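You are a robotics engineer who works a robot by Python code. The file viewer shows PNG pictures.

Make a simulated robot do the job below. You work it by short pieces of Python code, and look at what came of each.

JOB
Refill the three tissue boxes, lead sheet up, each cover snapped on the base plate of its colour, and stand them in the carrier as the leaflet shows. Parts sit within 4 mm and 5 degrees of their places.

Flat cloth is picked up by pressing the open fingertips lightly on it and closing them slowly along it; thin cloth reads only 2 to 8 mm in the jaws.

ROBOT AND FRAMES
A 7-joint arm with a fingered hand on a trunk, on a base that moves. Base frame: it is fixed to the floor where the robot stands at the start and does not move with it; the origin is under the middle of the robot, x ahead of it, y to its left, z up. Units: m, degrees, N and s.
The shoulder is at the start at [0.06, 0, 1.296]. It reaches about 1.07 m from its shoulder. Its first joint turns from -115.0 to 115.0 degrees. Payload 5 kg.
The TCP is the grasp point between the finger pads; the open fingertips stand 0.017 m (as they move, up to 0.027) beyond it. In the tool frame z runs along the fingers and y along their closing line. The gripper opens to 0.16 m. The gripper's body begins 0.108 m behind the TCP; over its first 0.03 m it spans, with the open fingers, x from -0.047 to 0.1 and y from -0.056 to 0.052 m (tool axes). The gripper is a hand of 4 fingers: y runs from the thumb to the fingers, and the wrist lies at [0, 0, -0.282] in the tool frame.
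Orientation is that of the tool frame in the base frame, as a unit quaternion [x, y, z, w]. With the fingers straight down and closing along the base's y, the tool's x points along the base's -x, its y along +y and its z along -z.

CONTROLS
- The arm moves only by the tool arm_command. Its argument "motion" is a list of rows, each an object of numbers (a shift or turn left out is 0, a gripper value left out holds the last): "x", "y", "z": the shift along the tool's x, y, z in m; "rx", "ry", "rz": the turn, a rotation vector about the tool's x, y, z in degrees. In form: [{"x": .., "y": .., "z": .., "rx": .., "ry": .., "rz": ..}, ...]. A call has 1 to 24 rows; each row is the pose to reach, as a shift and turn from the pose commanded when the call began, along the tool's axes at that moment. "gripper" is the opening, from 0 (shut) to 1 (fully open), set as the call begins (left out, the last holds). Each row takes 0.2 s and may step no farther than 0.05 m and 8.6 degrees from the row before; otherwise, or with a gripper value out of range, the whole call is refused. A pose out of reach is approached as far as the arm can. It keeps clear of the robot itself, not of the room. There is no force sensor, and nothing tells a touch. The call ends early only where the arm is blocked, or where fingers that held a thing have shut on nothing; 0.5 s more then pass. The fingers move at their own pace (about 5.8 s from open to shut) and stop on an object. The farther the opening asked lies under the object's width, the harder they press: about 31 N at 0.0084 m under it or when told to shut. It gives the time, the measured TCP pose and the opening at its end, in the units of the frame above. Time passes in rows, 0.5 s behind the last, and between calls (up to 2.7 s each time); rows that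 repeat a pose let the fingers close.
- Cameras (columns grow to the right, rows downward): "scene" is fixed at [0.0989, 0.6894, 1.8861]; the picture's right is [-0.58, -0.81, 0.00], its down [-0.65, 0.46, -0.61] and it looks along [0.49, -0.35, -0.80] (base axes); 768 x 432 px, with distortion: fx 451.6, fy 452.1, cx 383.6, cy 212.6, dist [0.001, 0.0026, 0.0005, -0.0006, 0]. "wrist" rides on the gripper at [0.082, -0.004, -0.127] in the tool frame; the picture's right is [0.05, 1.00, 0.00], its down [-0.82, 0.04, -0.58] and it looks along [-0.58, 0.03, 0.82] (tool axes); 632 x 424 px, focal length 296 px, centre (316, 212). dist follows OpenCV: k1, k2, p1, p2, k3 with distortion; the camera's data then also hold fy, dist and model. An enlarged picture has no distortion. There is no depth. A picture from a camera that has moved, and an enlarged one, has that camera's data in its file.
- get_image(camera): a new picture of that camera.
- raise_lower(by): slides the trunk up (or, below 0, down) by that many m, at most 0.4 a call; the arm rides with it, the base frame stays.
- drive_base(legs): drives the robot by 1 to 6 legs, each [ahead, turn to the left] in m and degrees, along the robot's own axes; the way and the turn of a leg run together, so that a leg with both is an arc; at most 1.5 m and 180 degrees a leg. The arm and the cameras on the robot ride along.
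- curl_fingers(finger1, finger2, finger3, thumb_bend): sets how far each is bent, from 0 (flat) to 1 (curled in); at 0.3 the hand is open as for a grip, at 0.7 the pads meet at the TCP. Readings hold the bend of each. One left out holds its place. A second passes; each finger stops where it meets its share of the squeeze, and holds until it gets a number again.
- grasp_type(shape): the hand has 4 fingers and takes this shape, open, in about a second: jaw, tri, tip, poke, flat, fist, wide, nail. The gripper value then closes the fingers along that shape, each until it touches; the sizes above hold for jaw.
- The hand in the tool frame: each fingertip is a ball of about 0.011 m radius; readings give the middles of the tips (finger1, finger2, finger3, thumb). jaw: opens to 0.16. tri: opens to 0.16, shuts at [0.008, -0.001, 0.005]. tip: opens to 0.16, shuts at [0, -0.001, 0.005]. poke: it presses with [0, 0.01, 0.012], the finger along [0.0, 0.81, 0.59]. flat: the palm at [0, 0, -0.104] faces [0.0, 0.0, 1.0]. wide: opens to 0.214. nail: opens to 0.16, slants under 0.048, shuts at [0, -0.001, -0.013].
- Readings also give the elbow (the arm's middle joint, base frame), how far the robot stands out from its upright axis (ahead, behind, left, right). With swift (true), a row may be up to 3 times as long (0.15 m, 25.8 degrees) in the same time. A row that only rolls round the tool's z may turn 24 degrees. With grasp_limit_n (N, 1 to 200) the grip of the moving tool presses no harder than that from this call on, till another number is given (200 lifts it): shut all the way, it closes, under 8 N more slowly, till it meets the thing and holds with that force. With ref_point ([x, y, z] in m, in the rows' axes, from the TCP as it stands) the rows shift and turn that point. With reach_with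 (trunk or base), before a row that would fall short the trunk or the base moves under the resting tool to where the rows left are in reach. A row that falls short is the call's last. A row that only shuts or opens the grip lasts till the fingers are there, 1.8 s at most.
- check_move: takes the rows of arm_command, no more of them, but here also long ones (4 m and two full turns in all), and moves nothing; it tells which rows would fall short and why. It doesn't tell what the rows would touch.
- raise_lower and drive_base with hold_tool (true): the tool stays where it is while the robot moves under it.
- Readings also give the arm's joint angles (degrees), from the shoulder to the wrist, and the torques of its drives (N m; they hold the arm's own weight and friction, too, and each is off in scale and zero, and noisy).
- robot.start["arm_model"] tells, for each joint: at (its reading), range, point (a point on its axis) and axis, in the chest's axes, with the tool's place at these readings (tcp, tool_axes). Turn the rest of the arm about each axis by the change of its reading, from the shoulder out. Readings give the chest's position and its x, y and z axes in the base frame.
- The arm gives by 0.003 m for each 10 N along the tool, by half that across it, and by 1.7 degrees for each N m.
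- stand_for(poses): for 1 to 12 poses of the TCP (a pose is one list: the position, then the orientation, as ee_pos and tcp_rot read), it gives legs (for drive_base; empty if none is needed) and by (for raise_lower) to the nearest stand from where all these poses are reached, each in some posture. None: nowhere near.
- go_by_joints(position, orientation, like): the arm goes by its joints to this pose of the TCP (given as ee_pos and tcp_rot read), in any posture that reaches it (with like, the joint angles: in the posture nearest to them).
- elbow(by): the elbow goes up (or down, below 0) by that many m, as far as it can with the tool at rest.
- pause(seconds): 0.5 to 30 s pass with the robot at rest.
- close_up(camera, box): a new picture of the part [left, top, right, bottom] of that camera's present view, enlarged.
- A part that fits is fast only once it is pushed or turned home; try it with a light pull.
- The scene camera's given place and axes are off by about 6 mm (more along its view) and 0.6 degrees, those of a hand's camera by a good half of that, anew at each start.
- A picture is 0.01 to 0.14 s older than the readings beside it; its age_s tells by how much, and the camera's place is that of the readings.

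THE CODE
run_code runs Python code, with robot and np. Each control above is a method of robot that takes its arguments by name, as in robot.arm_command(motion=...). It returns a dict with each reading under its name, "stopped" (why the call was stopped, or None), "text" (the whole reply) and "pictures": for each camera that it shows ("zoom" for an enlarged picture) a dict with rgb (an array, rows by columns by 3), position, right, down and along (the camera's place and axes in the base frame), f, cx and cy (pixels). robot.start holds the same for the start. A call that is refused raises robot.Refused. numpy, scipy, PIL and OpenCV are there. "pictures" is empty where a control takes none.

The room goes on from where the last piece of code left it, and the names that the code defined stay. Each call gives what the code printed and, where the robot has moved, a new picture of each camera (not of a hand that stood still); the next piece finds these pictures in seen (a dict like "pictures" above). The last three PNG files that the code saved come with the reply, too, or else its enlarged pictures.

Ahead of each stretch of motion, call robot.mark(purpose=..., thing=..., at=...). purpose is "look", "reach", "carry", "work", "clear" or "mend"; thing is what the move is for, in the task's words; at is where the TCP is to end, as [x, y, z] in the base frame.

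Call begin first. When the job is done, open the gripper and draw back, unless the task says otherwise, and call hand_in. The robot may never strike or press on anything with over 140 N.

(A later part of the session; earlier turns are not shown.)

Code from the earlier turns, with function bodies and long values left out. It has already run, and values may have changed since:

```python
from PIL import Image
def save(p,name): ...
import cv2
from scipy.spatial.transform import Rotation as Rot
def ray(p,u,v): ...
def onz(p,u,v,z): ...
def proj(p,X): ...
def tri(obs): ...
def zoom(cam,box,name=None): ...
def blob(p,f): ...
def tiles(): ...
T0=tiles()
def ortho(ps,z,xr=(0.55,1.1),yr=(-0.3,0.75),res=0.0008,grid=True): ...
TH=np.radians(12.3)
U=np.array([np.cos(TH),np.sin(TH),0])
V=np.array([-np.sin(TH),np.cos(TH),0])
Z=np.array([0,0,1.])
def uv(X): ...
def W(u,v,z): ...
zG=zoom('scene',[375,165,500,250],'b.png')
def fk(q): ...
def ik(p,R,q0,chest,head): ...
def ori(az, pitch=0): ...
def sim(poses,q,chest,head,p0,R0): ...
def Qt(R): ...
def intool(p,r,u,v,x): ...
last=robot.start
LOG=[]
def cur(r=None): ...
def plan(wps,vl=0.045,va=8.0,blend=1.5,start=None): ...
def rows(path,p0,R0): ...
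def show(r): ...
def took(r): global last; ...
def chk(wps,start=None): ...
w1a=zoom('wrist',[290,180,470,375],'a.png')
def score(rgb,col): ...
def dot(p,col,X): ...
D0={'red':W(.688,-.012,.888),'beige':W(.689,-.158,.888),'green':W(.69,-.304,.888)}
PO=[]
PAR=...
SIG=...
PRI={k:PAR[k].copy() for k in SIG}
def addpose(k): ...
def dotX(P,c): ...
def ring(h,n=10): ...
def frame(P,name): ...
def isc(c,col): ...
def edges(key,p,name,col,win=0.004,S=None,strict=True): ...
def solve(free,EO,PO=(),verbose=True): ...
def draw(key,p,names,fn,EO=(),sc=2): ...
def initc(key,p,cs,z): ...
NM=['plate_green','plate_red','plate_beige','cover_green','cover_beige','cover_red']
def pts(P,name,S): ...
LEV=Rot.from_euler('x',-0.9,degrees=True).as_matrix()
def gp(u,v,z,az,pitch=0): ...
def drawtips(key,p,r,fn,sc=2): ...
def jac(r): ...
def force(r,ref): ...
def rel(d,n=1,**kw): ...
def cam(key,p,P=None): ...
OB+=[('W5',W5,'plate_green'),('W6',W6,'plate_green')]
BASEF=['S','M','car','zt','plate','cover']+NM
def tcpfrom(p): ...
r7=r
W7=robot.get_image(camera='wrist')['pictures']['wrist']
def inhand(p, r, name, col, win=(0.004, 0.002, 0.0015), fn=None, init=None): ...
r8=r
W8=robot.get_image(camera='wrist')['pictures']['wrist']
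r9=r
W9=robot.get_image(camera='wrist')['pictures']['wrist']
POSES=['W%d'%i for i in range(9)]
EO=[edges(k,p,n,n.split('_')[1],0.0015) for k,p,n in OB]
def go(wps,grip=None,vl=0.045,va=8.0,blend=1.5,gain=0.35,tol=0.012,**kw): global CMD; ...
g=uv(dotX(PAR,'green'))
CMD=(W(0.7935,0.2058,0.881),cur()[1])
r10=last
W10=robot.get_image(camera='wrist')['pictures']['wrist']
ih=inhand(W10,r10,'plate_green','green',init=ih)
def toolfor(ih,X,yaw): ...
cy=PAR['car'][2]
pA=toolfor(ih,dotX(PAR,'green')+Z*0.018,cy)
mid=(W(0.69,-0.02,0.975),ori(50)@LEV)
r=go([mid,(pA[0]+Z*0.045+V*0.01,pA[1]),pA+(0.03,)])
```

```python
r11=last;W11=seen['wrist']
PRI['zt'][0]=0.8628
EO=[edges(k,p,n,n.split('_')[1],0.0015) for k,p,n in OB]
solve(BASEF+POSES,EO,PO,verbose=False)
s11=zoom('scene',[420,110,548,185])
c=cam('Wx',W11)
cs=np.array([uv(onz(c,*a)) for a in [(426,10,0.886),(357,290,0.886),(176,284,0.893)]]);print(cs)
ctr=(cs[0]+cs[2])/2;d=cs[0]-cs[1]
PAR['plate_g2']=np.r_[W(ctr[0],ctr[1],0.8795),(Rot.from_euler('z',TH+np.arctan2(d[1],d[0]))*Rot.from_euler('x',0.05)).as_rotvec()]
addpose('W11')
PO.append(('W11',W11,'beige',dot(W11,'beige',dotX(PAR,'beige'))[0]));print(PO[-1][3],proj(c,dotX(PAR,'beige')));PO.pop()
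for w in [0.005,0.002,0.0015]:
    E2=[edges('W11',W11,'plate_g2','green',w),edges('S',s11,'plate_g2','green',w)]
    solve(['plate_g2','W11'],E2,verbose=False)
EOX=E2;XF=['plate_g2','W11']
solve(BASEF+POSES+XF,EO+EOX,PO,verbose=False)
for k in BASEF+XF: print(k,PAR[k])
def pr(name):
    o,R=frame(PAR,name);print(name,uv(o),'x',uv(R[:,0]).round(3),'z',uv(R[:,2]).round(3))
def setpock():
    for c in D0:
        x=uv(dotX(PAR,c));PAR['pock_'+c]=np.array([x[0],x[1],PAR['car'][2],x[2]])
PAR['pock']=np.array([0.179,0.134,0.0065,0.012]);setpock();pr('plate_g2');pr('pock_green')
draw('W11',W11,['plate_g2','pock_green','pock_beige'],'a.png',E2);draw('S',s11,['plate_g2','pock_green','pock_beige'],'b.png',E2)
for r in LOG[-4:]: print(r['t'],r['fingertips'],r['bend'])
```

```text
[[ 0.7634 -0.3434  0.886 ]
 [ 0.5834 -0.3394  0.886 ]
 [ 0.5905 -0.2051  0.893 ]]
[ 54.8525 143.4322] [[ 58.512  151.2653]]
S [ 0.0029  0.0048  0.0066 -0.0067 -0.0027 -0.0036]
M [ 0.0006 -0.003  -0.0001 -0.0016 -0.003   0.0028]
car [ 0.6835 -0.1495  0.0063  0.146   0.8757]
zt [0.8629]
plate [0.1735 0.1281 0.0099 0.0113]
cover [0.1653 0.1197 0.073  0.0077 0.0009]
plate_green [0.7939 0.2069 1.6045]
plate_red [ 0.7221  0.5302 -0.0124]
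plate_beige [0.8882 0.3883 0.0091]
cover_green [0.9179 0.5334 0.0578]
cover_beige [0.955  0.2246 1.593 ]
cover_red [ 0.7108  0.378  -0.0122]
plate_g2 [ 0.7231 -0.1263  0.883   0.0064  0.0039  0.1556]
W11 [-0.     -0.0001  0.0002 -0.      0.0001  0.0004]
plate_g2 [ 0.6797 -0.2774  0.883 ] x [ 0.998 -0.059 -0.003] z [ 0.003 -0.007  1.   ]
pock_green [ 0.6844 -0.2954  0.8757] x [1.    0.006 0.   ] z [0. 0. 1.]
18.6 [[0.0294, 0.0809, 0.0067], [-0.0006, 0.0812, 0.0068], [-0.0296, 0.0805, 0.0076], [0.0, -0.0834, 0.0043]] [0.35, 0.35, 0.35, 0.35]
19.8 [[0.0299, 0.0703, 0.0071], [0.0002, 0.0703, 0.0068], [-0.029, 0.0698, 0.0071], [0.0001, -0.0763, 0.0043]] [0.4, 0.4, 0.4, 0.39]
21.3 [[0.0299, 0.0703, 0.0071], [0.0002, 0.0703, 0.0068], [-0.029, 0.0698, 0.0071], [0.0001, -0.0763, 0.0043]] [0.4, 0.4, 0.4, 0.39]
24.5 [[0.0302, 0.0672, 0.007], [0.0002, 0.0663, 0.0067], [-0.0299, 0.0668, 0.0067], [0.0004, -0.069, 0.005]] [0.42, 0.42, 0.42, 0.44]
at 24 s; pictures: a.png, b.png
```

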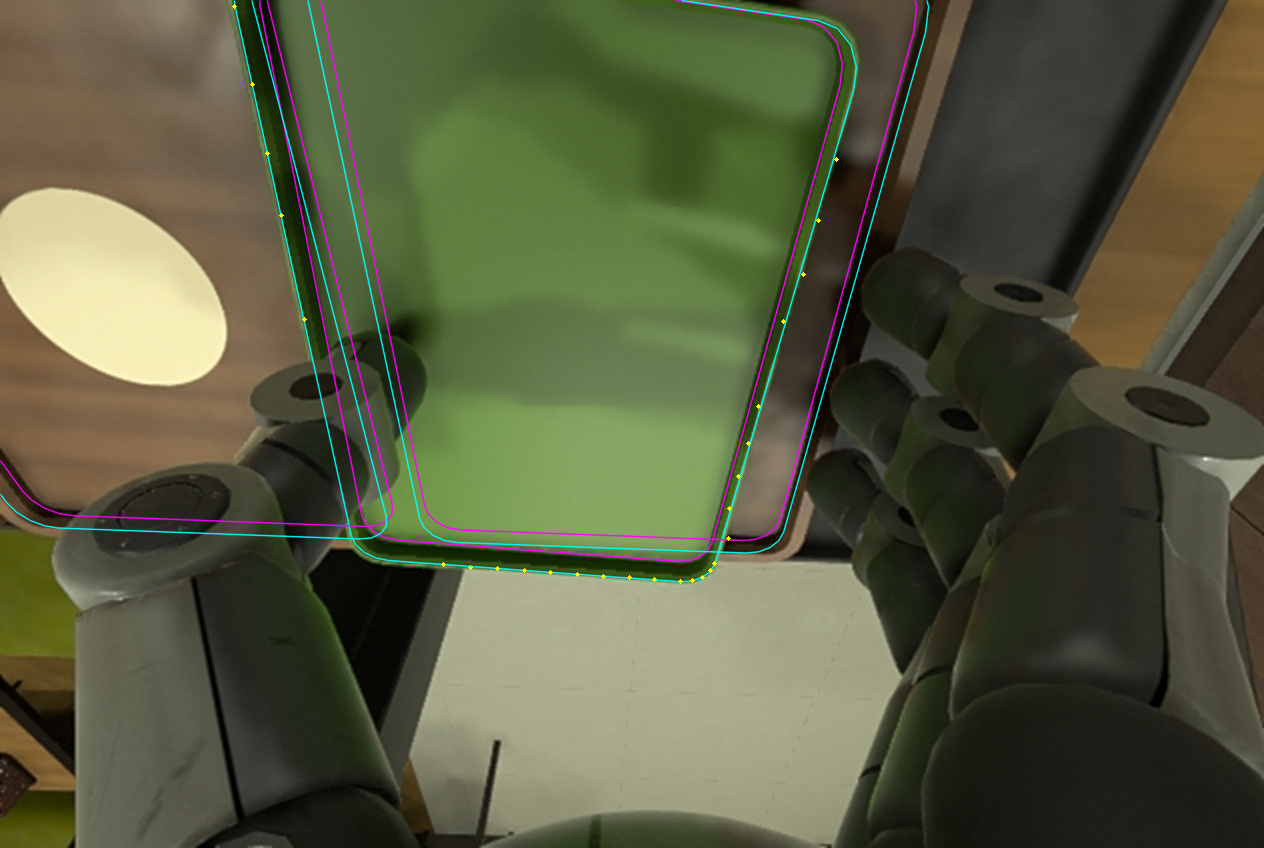

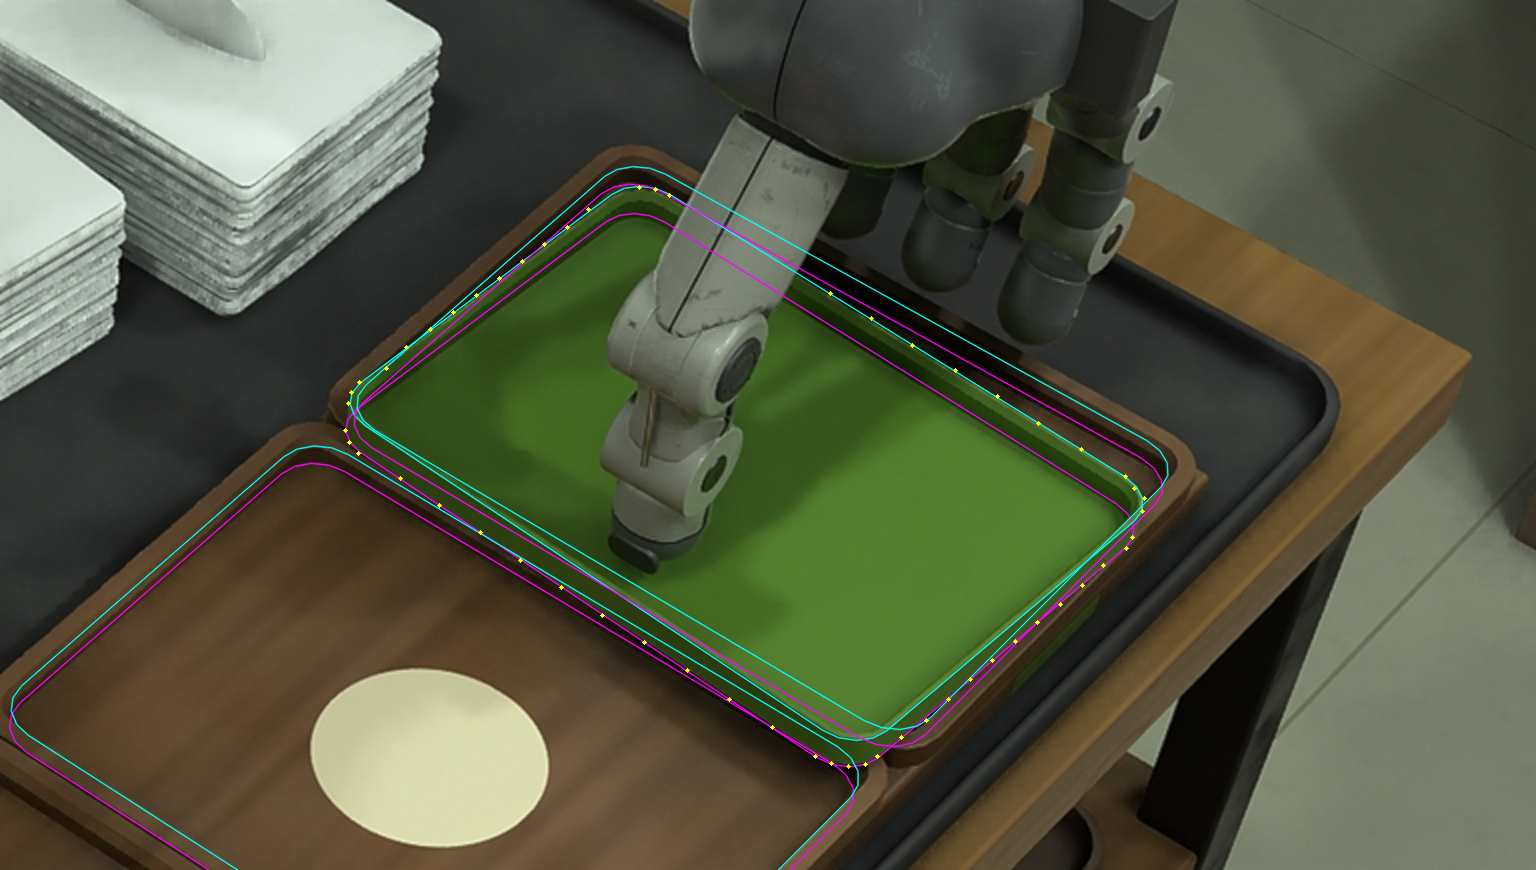

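```python
def gp(u,v,z,az,pitch=0):
    return W(u,v,z),ori(az,pitch)
robot.mark(purpose='mend',thing='green base plate',at=list(W(0.6797,-0.2774,0.901)))
az=np.degrees(-0.059)
r=go([gp(0.679,-0.298,0.921,0)+(0.008,),gp(0.6797,-0.2774,0.921,az)+(0.006,),gp(0.6797,-0.2774,0.9008,az)+(0.008,)],grip=0.142)
ra=r;print(r['fingertips'])
Wa=robot.get_image(camera='wrist')['pictures']['wrist']
ih=inhand(Wa,r,'plate_g2','green')
```

```text
t 26.7 stop None tcp uv [ 0.6803 -0.2752  0.9022] x [ 0.998 -0.058  0.002] z [ 0.001 -0.006 -1.   ] w 0.1424 q [45.9, 48.6, 11.0, 107.7, -27.5, 29.3, 65.9] chest z 1.2949
  lag mm [0.6 2.2 1.4] deg [-0.36 -0.07  0.03] tq [-0.31, -25.53, 1.4, -5.36, -0.14, -0.31, -0.05]
[[0.0293, 0.0812, 0.0062], [0.0001, 0.0807, 0.0062], [-0.0305, 0.0808, 0.007], [0.0004, -0.0842, 0.0054]]
plate_g2 in tool [-0.0012 -0.      0.0172] x [ 1.      0.0083 -0.0056] z [-0.0057  0.0087 -0.9999] 36
at 27 s; pictures: scene, wrist
```

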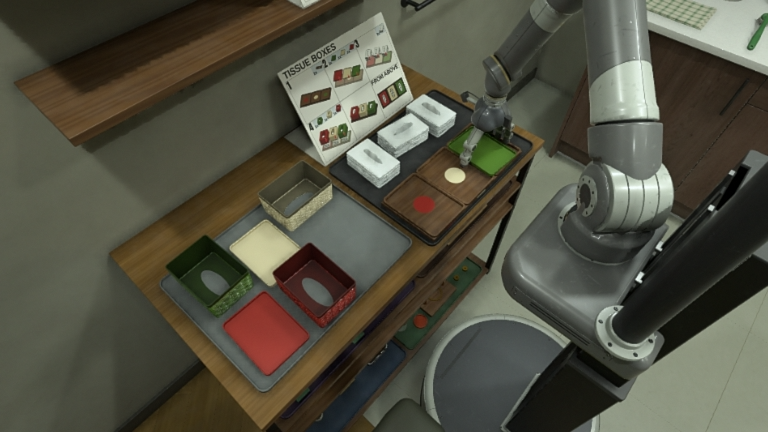

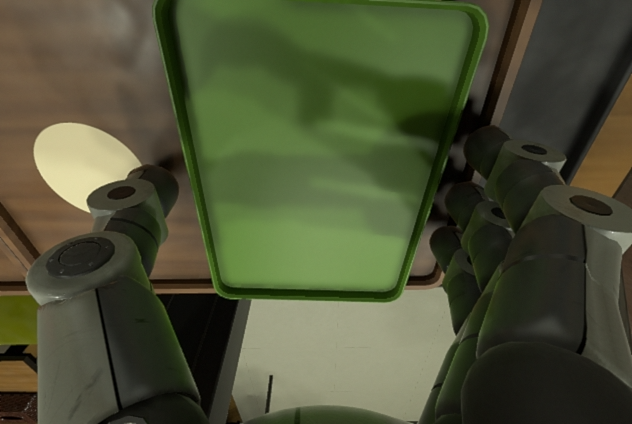

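```python
def grip(w,n=1,**kw):
    r=took(robot.arm_command(motion=[{}]*n,gripper=float(min(1,w/0.16)),**kw));print('  tips',r['fingertips']);return r
def wimg(): return robot.get_image(camera='wrist')['pictures']['wrist']
r=grip(0.115,grasp_limit_n=5)
Wb=wimg();ih=inhand(Wb,r,'plate_g2','green',init=ih)
if r['gripper_width']<0.130:
    pA=toolfor(ih,dotX(PAR,'green')+Z*0.0105,PAR['car'][2])
    r=go([(CMD[0]+Z*0.004,CMD[1],0.005),pA+(0.012,)])
    Wc=wimg();ih=inhand(Wc,r,'plate_g2','green',init=ih);pr('plate_tmp')
    s12=zoom('scene',[420,110,548,185])
    draw('Wx',Wc,['plate_tmp','pock_green','pock_beige'],'a.png');draw('S',s12,['plate_tmp','pock_green','pock_beige'],'b.png')
```

```text
t 27.8 stop None tcp uv [ 0.6801 -0.2757  0.9006] x [ 0.998 -0.057 -0.   ] z [-0.    -0.002 -1.   ] w 0.125 q [46.2, 48.7, 11.2, 107.6, -27.5, 29.4, 65.7] chest z 1.2948
  tips [[0.0298, 0.0712, 0.0066], [0.0004, 0.0711, 0.0074], [-0.0303, 0.0709, 0.007], [-0.0006, -0.0759, 0.0049]]
plate_g2 in tool [-0.0008 -0.0018  0.0165] x [1.     0.0066 0.0018] z [ 0.0017  0.01   -0.9999] 33
t 29.3 stop None tcp uv [ 0.6863 -0.2964  0.9028] x [1.    0.012 0.007] z [ 0.007 -0.007 -1.   ] w 0.1218 q [48.1, 49.8, 12.2, 104.6, -28.9, 31.6, 60.1] chest z 1.2948
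  lag mm [1.1 0.6 0.1] deg [ 0.18 -0.31 -0.07] tq [0.17, -26.1, 1.94, -5.96, 0.0, -0.12, 0.04]
plate_g2 in tool [ 0.0001 -0.0031  0.0157] x [0.9999 0.0155 0.0043] z [ 0.0041  0.0132 -0.9999] 31
plate_tmp [ 0.6884 -0.2943  0.8865] x [ 1.    -0.003 -0.   ] z [ 0.    -0.005  1.   ]
at 29 s; pictures: scene, wrist, a.png, b.png
```

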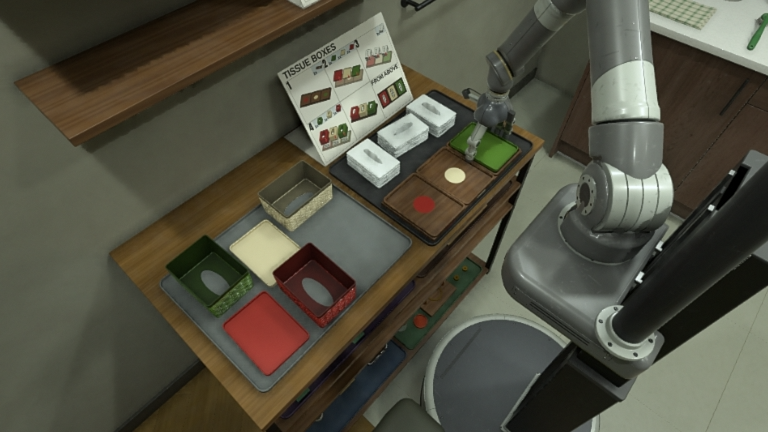

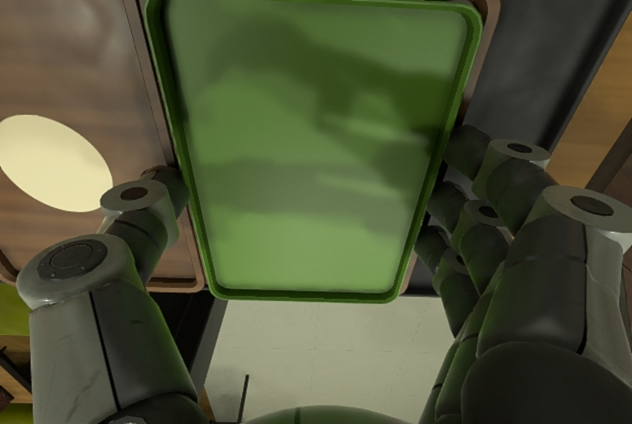

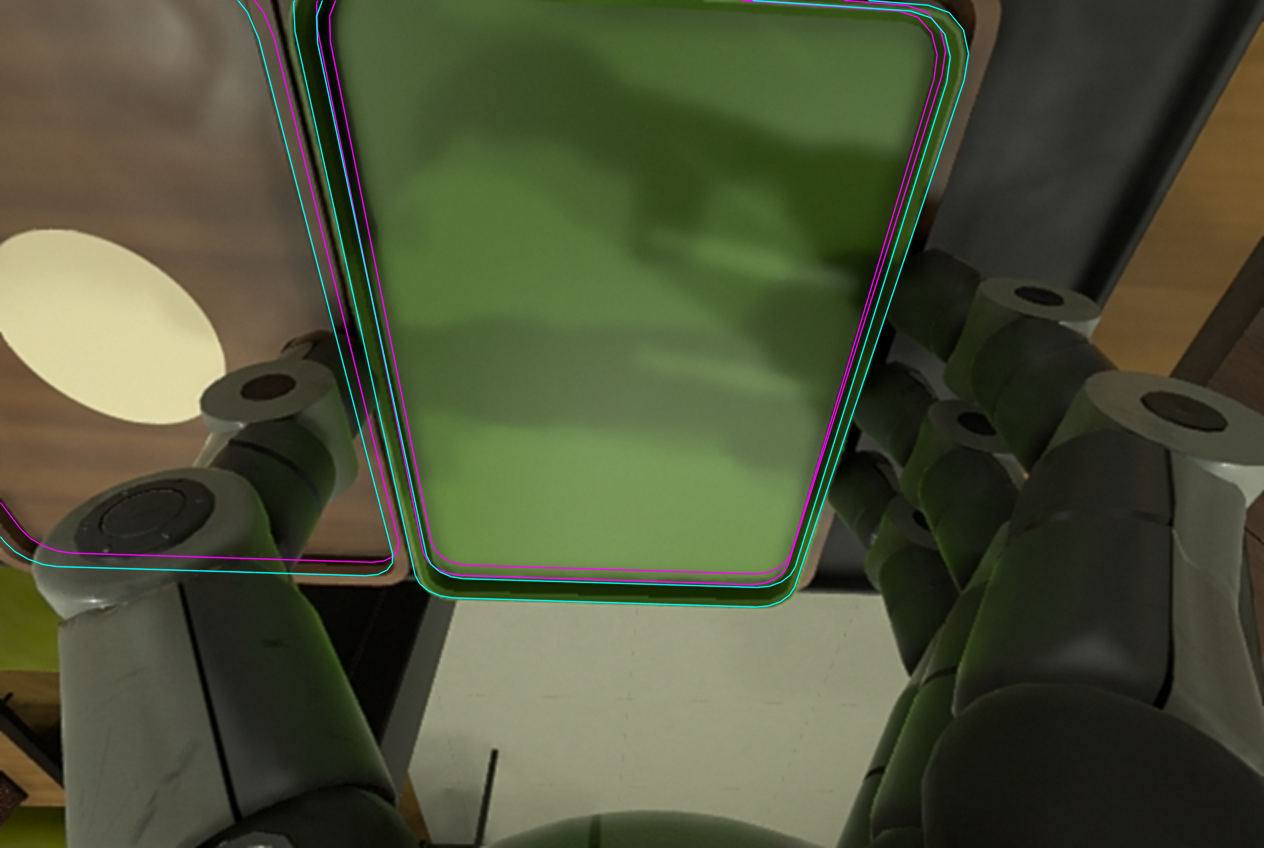

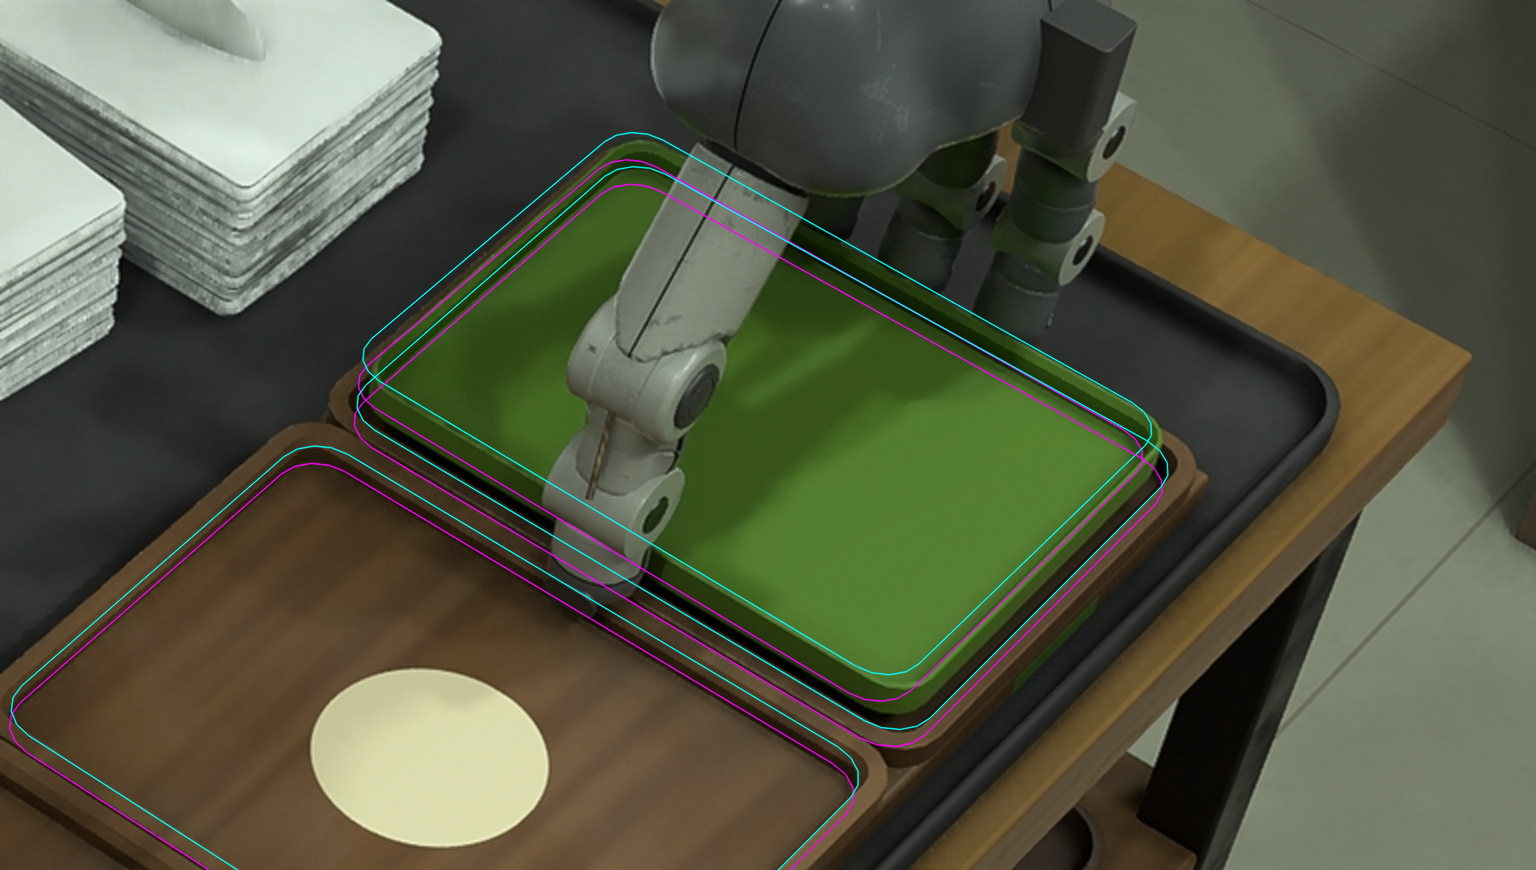

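```python
NK=[12]
def both(wp,sp,name,col,init=None,keep=True,wins=(0.005,0.002,0.0015)):
    k='W%d'%NK[0];nm=name.split('_')[0]+'_x%d'%NK[0];NK[0]+=1;addpose(k)
    o,R=frame(PAR,name);PAR[nm]=np.r_[o,Rot.from_matrix(R).as_rotvec()]
    for w in wins:
        E=[edges(k,wp,nm,col,min(w,0.003)),edges('S',sp,nm,col,w)];solve([nm,k],E,verbose=False)
    if keep: EOX.extend(E);XF.extend([nm,k])
    pr(nm);print('  n',[len(e[3]) for e in E],'noise',PAR[k]);return nm,k,E
nm,k,E=both(Wc,s12,'plate_tmp','green')
solve(BASEF+POSES+XF,EO+EOX,PO,verbose=False);setpock()
print(PAR['S'],PAR['M'],PAR[k]);pr(nm);pr('pock_green')
draw('S',s12,[nm,'pock_green'],'b.png',E)
```

```text
plate_x12 [ 0.6845 -0.2937  0.8855] x [1.    0.017 0.013] z [-0.013  0.007  1.   ]
  n [31, 53] noise [-0.0007 -0.0006  0.     -0.0002  0.0007 -0.0005]
[ 0.0033  0.0036  0.0081 -0.0068 -0.0027 -0.0038] [ 0.0012 -0.0018  0.0009 -0.0014 -0.0036  0.0027] [-0.0005 -0.0004  0.     -0.0002  0.0004 -0.0003]
plate_x12 [ 0.685  -0.294   0.8863] x [1.    0.014 0.009] z [-0.009  0.007  1.   ]
pock_green [ 0.685  -0.296   0.8761] x [1.    0.006 0.   ] z [0. 0. 1.]
at 29 s; pictures: b.png
```

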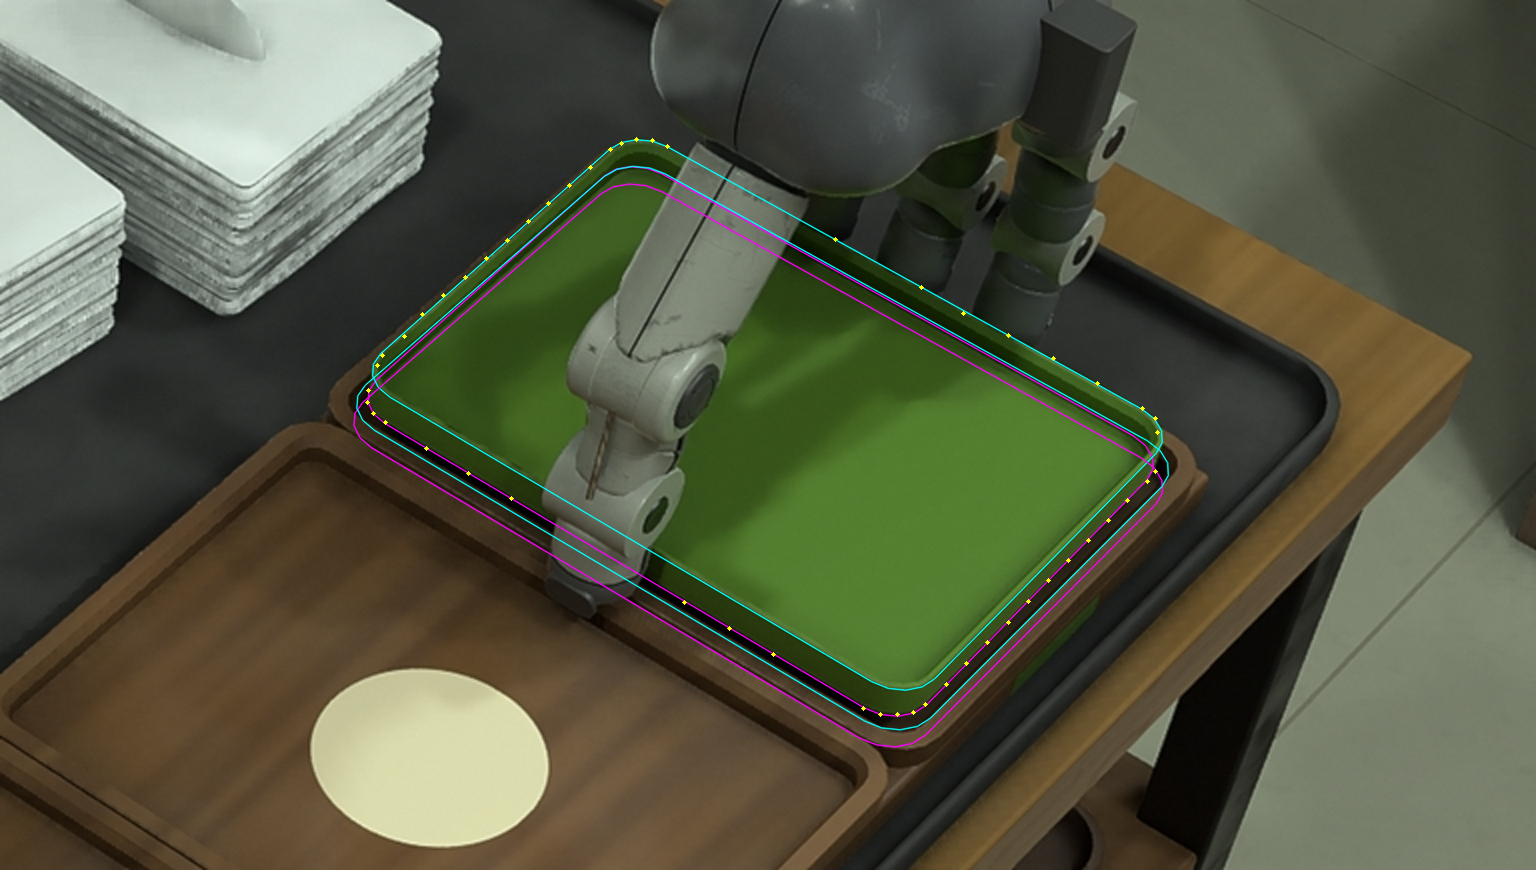

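```python
def Rz(d): return Rot.from_euler('z',d,degrees=True).as_matrix()
robot.mark(purpose='carry',thing='green base plate',at=list(CMD[0]-Z*0.003))
go([(CMD[0]-Z*0.003-V*0.0013,Rz(-0.3)@CMD[1],0.004)],blend=0.5)
robot.mark(purpose='clear',thing='green base plate',at=list(CMD[0]+Z*0.05))
r=grip(0.142)
Wd=wimg();s13=zoom('scene',[420,110,548,185])
PAR['plate_G']=PAR['pock_green'].copy()
nm,k,E=both(Wd,s13,'plate_G','green')
draw('S',s13,[nm,'pock_green'],'b.png',E)
```

```text
t 29.9 stop None tcp uv [ 0.6862 -0.2973  0.9015] x [1.    0.012 0.007] z [ 0.007 -0.007 -1.   ] w 0.1218 q [48.1, 50.0, 12.1, 104.5, -28.9, 31.5, 60.1] chest z 1.2949
  lag mm [0.6 0.8 1.7] deg [ 0.12 -0.2   0.26] tq [-0.27, -24.7, 1.4, -5.24, -0.15, -0.09, 0.06]
t 31.4 stop None tcp uv [ 0.6845 -0.2964  0.8994] x [1.    0.012 0.007] z [ 0.007 -0.007 -1.   ] w 0.1431 q [48.1, 50.2, 12.1, 104.5, -28.9, 31.3, 60.2] chest z 1.2948
  tips [[0.0301, 0.0806, 0.0062], [0.0001, 0.0815, 0.0058], [-0.03, 0.0807, 0.0061], [0.0001, -0.0857, 0.0032]]
plate_x13 [ 0.6847 -0.2965  0.8782] x [1.    0.019 0.014] z [-0.014 -0.027  1.   ]
  n [40, 54] noise [-0.0004 -0.0003  0.0001 -0.      0.      0.0002]
at 31 s; pictures: scene, wrist, b.png
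```

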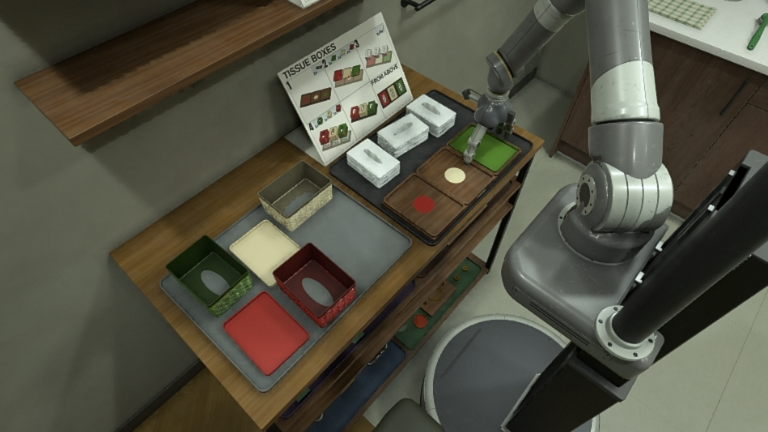

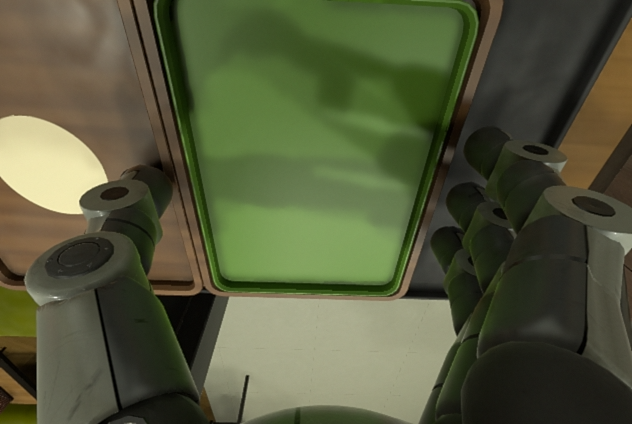

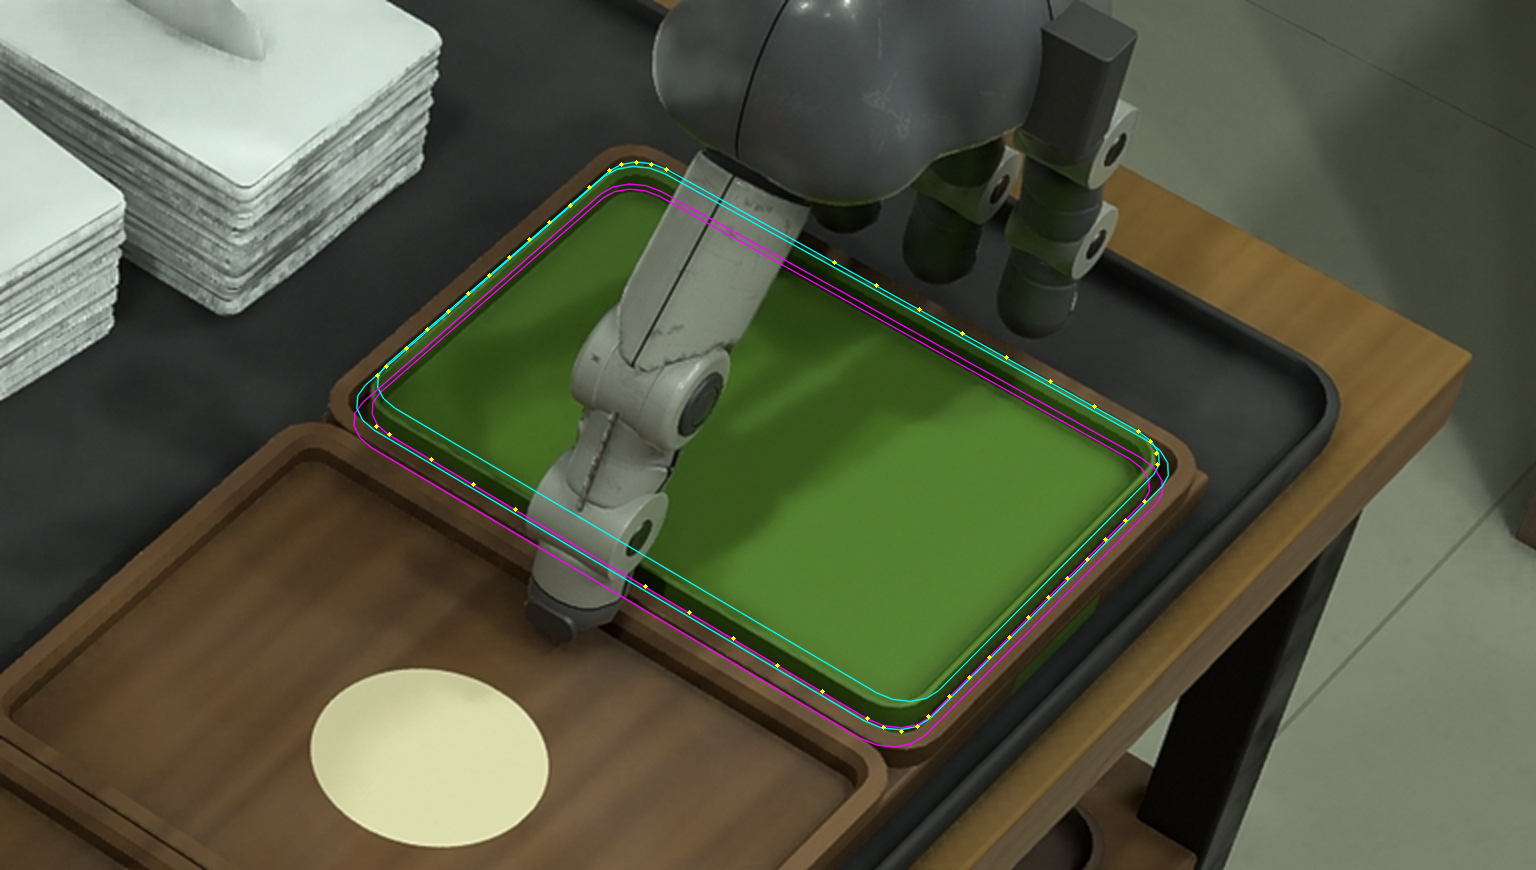

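```python
del EOX[-2:];del XF[-2:]
def toponly(e): return (e[0],e[1],e[2],e[3][e[3][:,4]>0.5])
for w in (0.002,0.0012,0.001):
    E=[toponly(edges(k,Wd,nm,'green',w)),toponly(edges('S',s13,nm,'green',w))];solve([nm,k],E,verbose=False)
pr(nm)
draw(k,Wd,[nm],'a.png',E);zoom('scene',[440,115,530,180],'b.png')
```

```text
plate_x13 [ 0.6853 -0.2958  0.8778] x [1.    0.014 0.008] z [-0.008 -0.007  1.   ]
at 31 s; pictures: a.png, b.png
```

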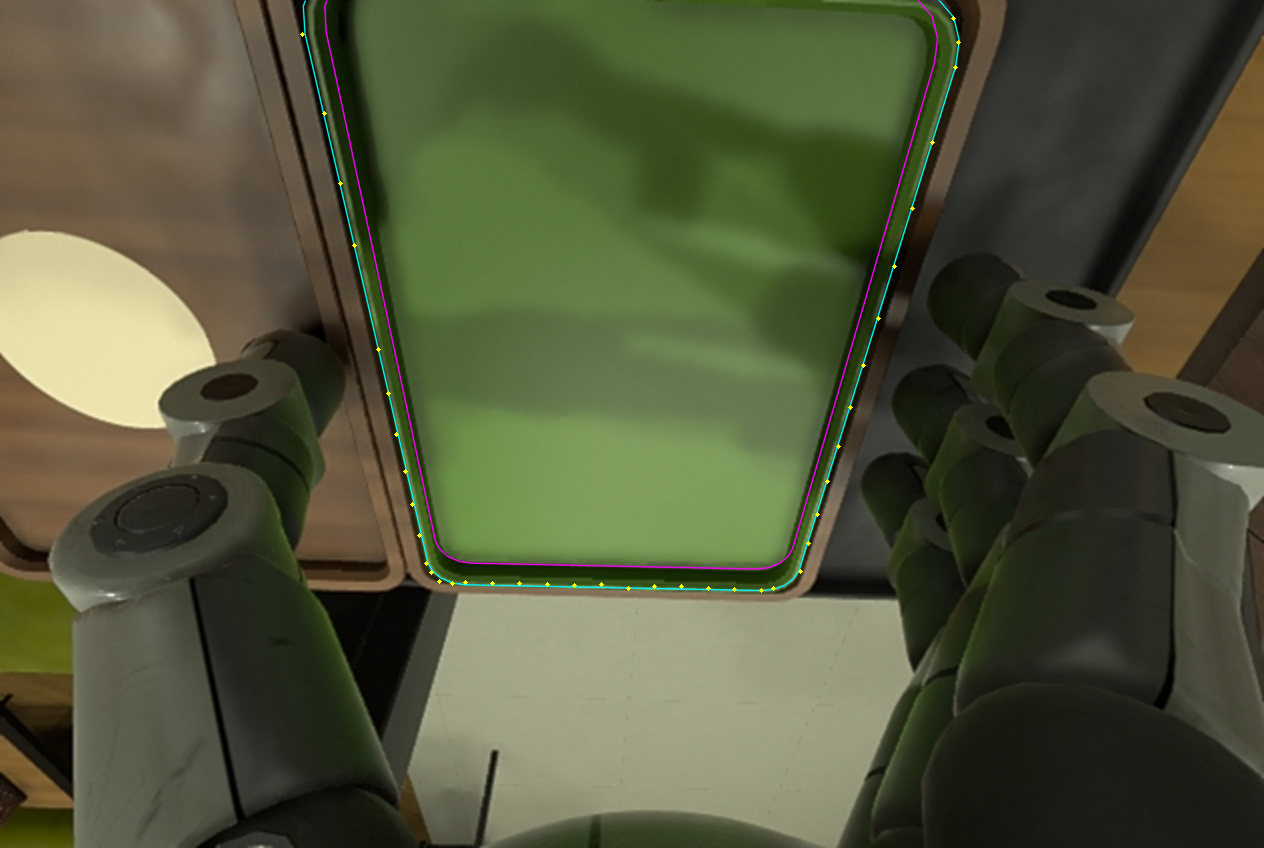

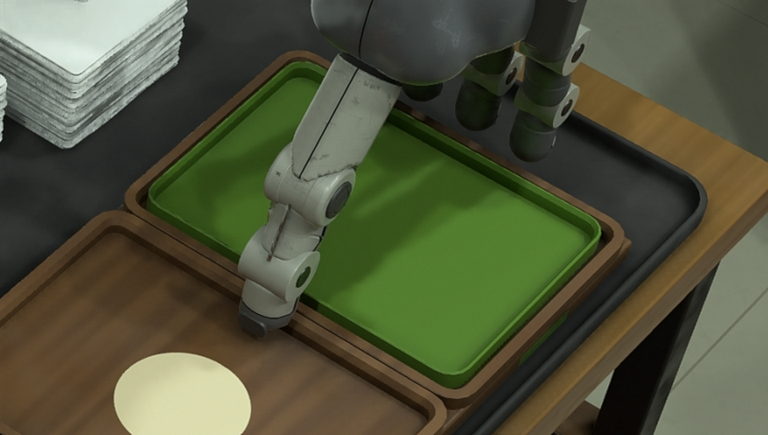

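```python
for nm_,p,r,L in [('0.122',W10,r10,[(578,201,.042),(517,147,.041),(79,257,.013),(137,193,.012)]),('0.142',W8,r8,[(589,204,.042),(533,149,.041),(76,258,.013),(119,193,.012)]),('0.110',W11,r11,[(582,205,.042),(508,146,.041),(77,258,.013),(157,193,.012)])]:
    print(nm_,[intool(cam('Wx',p),r,*a)[1:].round(4).tolist() for a in L])
for k in NM: print(k,PAR[k])
Sc=[cam('S',p) for p in T0]
def orthouv(ps,z,ur,vr,res):
    us=np.arange(ur[1],ur[0],-res);vs=np.arange(vr[1],vr[0],-res)
    B,A=np.meshgrid(vs,us);P=A.ravel()[:,None]*U+B.ravel()[:,None]*V+z*Z
    out=np.zeros(A.shape+(3,),np.uint8)
    for p in ps:
        x=proj(p,P).reshape(A.shape+(2,)).astype(np.float32);h,w=p['rgb'].shape[:2]
        im=cv2.remap(np.ascontiguousarray(p['rgb']).astype(np.uint8),x[...,0],x[...,1],cv2.INTER_LINEAR)
        m=(x[...,0]>=0)&(x[...,0]<w-1)&(x[...,1]>=0)&(x[...,1]<h-1);out[m]=im[m]
    for a in np.arange(np.ceil(ur[0]*20)/20,ur[1],0.05):
        y=int((ur[1]-a)/res);cv2.putText(out,'%.2f'%a,(2,y+4),0,0.4,(0,255,255),1)
        for b in np.arange(np.ceil(vr[0]*20)/20,vr[1],0.05): cv2.circle(out,(int((vr[1]-b)/res),y),2,(0,255,255),-1)
    for b in np.arange(np.ceil(vr[0]*20)/20,vr[1],0.05): cv2.putText(out,'%.2f'%b,(int((vr[1]-b)/res)-14,12),0,0.4,(0,255,255),1)
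    return out
Image.fromarray(orthouv(Sc,0.868,(0.52,1.12),(-0.5,0.7),0.0008)).save('a.png')
```

```text
0.122 [[0.0673, -0.0628], [0.0731, -0.0248], [-0.0728, -0.0607], [-0.0745, -0.0216]]
0.142 [[0.0707, -0.0616], [0.0799, -0.0227], [-0.0749, -0.0591], [-0.0832, -0.0195]]
0.110 [[0.0723, -0.0599], [0.0757, -0.0165], [-0.0758, -0.058], [-0.0688, -0.0162]]
plate_green [0.7945 0.2056 1.6046]
plate_red [ 0.7228  0.5288 -0.0124]
plate_beige [0.8888 0.3869 0.0091]
cover_green [0.9185 0.532  0.0579]
cover_beige [0.9556 0.2234 1.5931]
cover_red [ 0.7115  0.3767 -0.0122]
at 31 s; pictures: a.png
```

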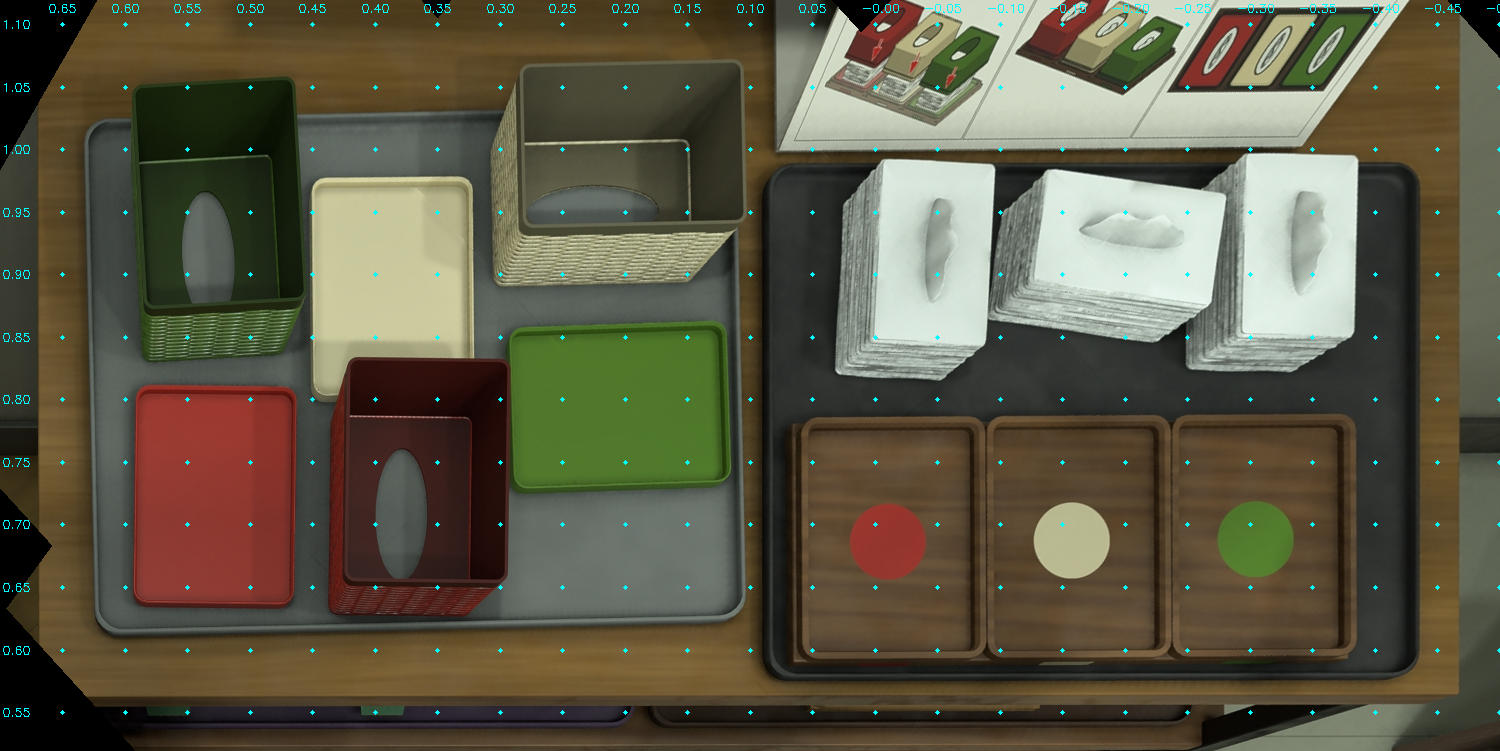

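```python
PAR['plate_G']=np.array([0.6853,-0.2962,0.014,0.8765])
u,v,y=PAR['plate_red'];az=np.degrees(y)
robot.mark(purpose='reach',thing='red base plate',at=list(W(u,v,0.881)))
c=uv(CMD[0])
r=go([gp(c[0],c[1],0.94,0),gp(0.69,-0.15,0.99,0),gp(u,v+0.001,0.99,az),gp(u,v+0.001,0.90,az)+(0.025,)],grip=0.131)
print(r['fingertips'])
def look(name,col,sbox=None,extra=()):
    wp=wimg();k='W%d'%NK[0];NK[0]+=1;addpose(k)
    for w in (0.004,0.002,0.0015):
        E=[edges(k,wp,name,col,w)]+[edges(k,wp,n,n.split('_')[1],0.0015) for n in extra];solve([k],E,verbose=False)
    EOX.extend(E);XF.append(k);solve(BASEF+POSES+XF,EO+EOX,PO,verbose=False);setpock()
    print('S',PAR['S'],'M',PAR['M'],'noise',PAR[k]);pr(name)
    return wp,inhand(wp,last,name,col)
wp,ih=look('plate_red','red')
```

```text
t 34.5 stop None tcp uv [0.7053 0.1924 0.9907] x [ 1.    -0.012 -0.003] z [-0.003 -0.008 -1.   ] w 0.1312 q [-7.6, 34.0, 14.7, 118.1, -26.2, 35.0, 116.9] chest z 1.2948
t 37.4 stop None tcp uv [0.7231 0.5288 0.8994] x [ 1.    -0.008 -0.001] z [-0.001 -0.006 -1.   ] w 0.1312 q [-39.6, 65.6, 13.5, 69.1, -31.7, 55.4, 133.2] chest z 1.2949
  lag mm [ 0.3 -1.  -0.6] deg [-0.34  0.04  0.23] tq [0.48, -32.72, 2.02, -8.33, 0.09, 0.08, 0.17]
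[[0.0294, 0.0759, 0.0055], [0.0001, 0.0754, 0.0068], [-0.0298, 0.076, 0.0061], [0.0003, -0.0778, 0.003]]
S [ 0.0039  0.0042  0.008  -0.0067 -0.0033 -0.0049] M [ 0.0006 -0.0022  0.0006 -0.0017 -0.0028  0.0016] noise [ 0.0002  0.0001  0.0004 -0.0001 -0.      0.0003]
plate_red [0.7219 0.5292 0.8629] x [ 1.    -0.012  0.   ] z [0. 0. 1.]
plate_red in tool [-0.0038 -0.      0.036 ] x [ 1.      0.0064 -0.002 ] z [-0.002   0.0088 -1.    ] 50
at 37 s; pictures: scene, wrist
```

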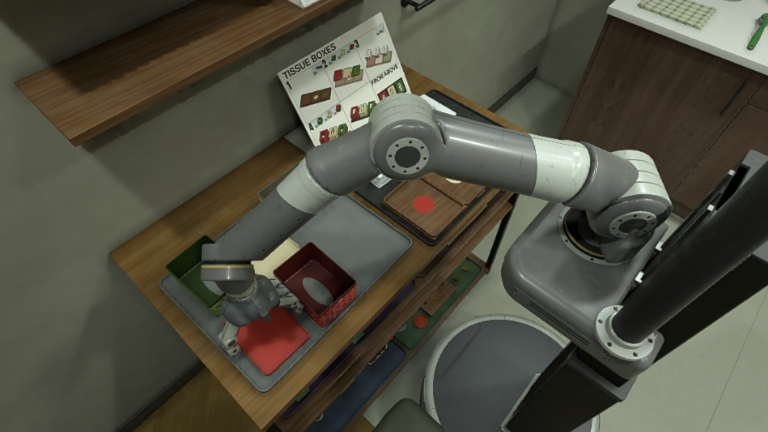

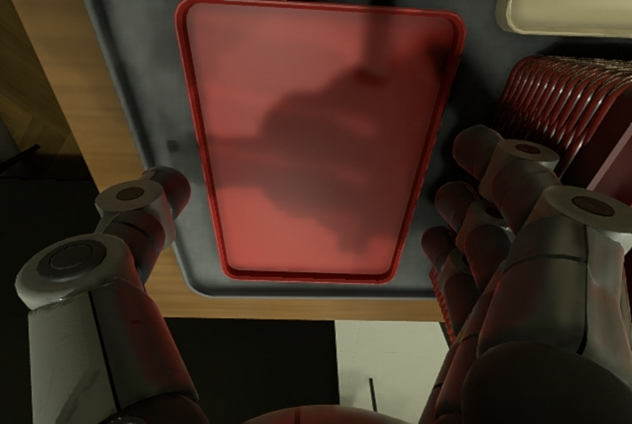

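```python
ref=last
u,v,y=PAR['plate_red'];az=np.degrees(y)
r=go([gp(u-0.001,v+0.0003,0.8783,az)+(0.012,)],gain=0.0);print(force(r,ref))
ih=inhand(wimg(),r,'plate_red','red')
r=grip(0.115,grasp_limit_n=4);print(force(r,ref))
ih=inhand(wimg(),r,'plate_red','red')
```

```text
t 38.3 stop None tcp uv [0.7206 0.5288 0.8806] x [ 1.    -0.008 -0.001] z [-0.001 -0.006 -1.   ] w 0.1313 q [-40.0, 67.5, 13.1, 68.4, -31.4, 54.0, 133.7] chest z 1.295
  lag mm [-0.3 -0.7  2.3] deg [-0.34  0.04  0.18] tq [-0.06, -29.37, 1.74, -7.25, -0.16, -0.42, -0.02]
[-0.8 -1.5  6.1]
plate_red in tool [-0.0012 -0.0005  0.017 ] x [ 0.9999  0.002  -0.015 ] z [-0.015   0.0066 -0.9999] 43
t 39.6 stop None tcp uv [0.7216 0.5301 0.8814] x [ 1.    -0.016 -0.   ] z [-0.    -0.002 -1.   ] w 0.124 q [-40.0, 67.3, 13.1, 68.6, -31.2, 53.7, 134.2] chest z 1.2949
  tips [[0.0301, 0.0719, 0.0059], [-0.0003, 0.0737, 0.0056], [-0.0301, 0.0736, 0.0055], [0.0, -0.0759, 0.0043]]
[ 1.8 -0.5  3.8]
plate_red in tool [-0.0015 -0.001   0.0172] x [ 0.9999 -0.0007 -0.0133] z [-0.0133  0.0019 -0.9999] 40
at 40 s; pictures: scene, wrist
```

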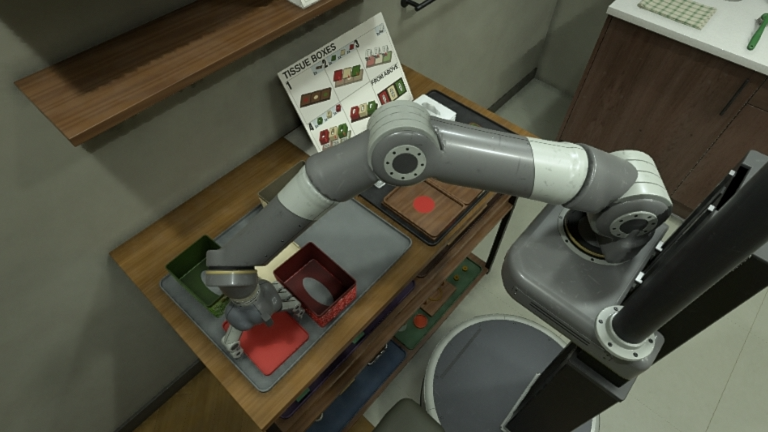

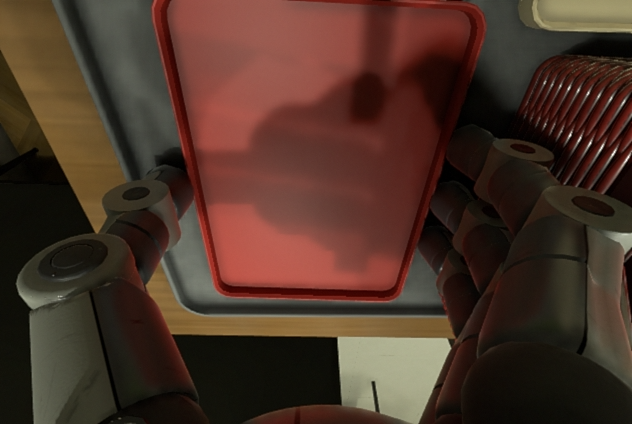

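```python
g=dotX(PAR,'red')
robot.mark(purpose='carry',thing='red base plate',at=list(g+Z*0.025))
b=CMD
r=go([(b[0]+Z*0.0022,b[1],0.0008),(b[0]+Z*0.016,b[1],0.008)],blend=0.8);print(r['fingertips'])
Wr1=wimg();ih=inhand(Wr1,r,'plate_red','red',init=ih)
zoom('wrist',[380,110,560,270],'a.png');zoom('wrist',[100,130,250,230],'b.png')
```

```text
t 41.1 stop None tcp uv [0.7212 0.5298 0.8945] x [ 1.    -0.016 -0.002] z [-0.002  0.002 -1.   ] w 0.1232 q [-39.8, 65.7, 13.2, 69.8, -30.9, 53.9, 133.9] chest z 1.2949
  lag mm [0.3 0.3 0.2] deg [ 0.13  0.1  -0.28] tq [-0.36, -31.96, 2.45, -8.68, -0.01, -0.01, -0.02]
[[0.0301, 0.0719, 0.0059], [-0.0001, 0.0717, 0.0067], [-0.0311, 0.0716, 0.0059], [0.0, -0.0759, 0.0043]]
plate_red in tool [-0.0017 -0.0007  0.0169] x [ 1.     -0.0021 -0.0031] z [-0.0031  0.0163 -0.9999] 40
at 41 s; pictures: scene, wrist, a.png, b.png
```

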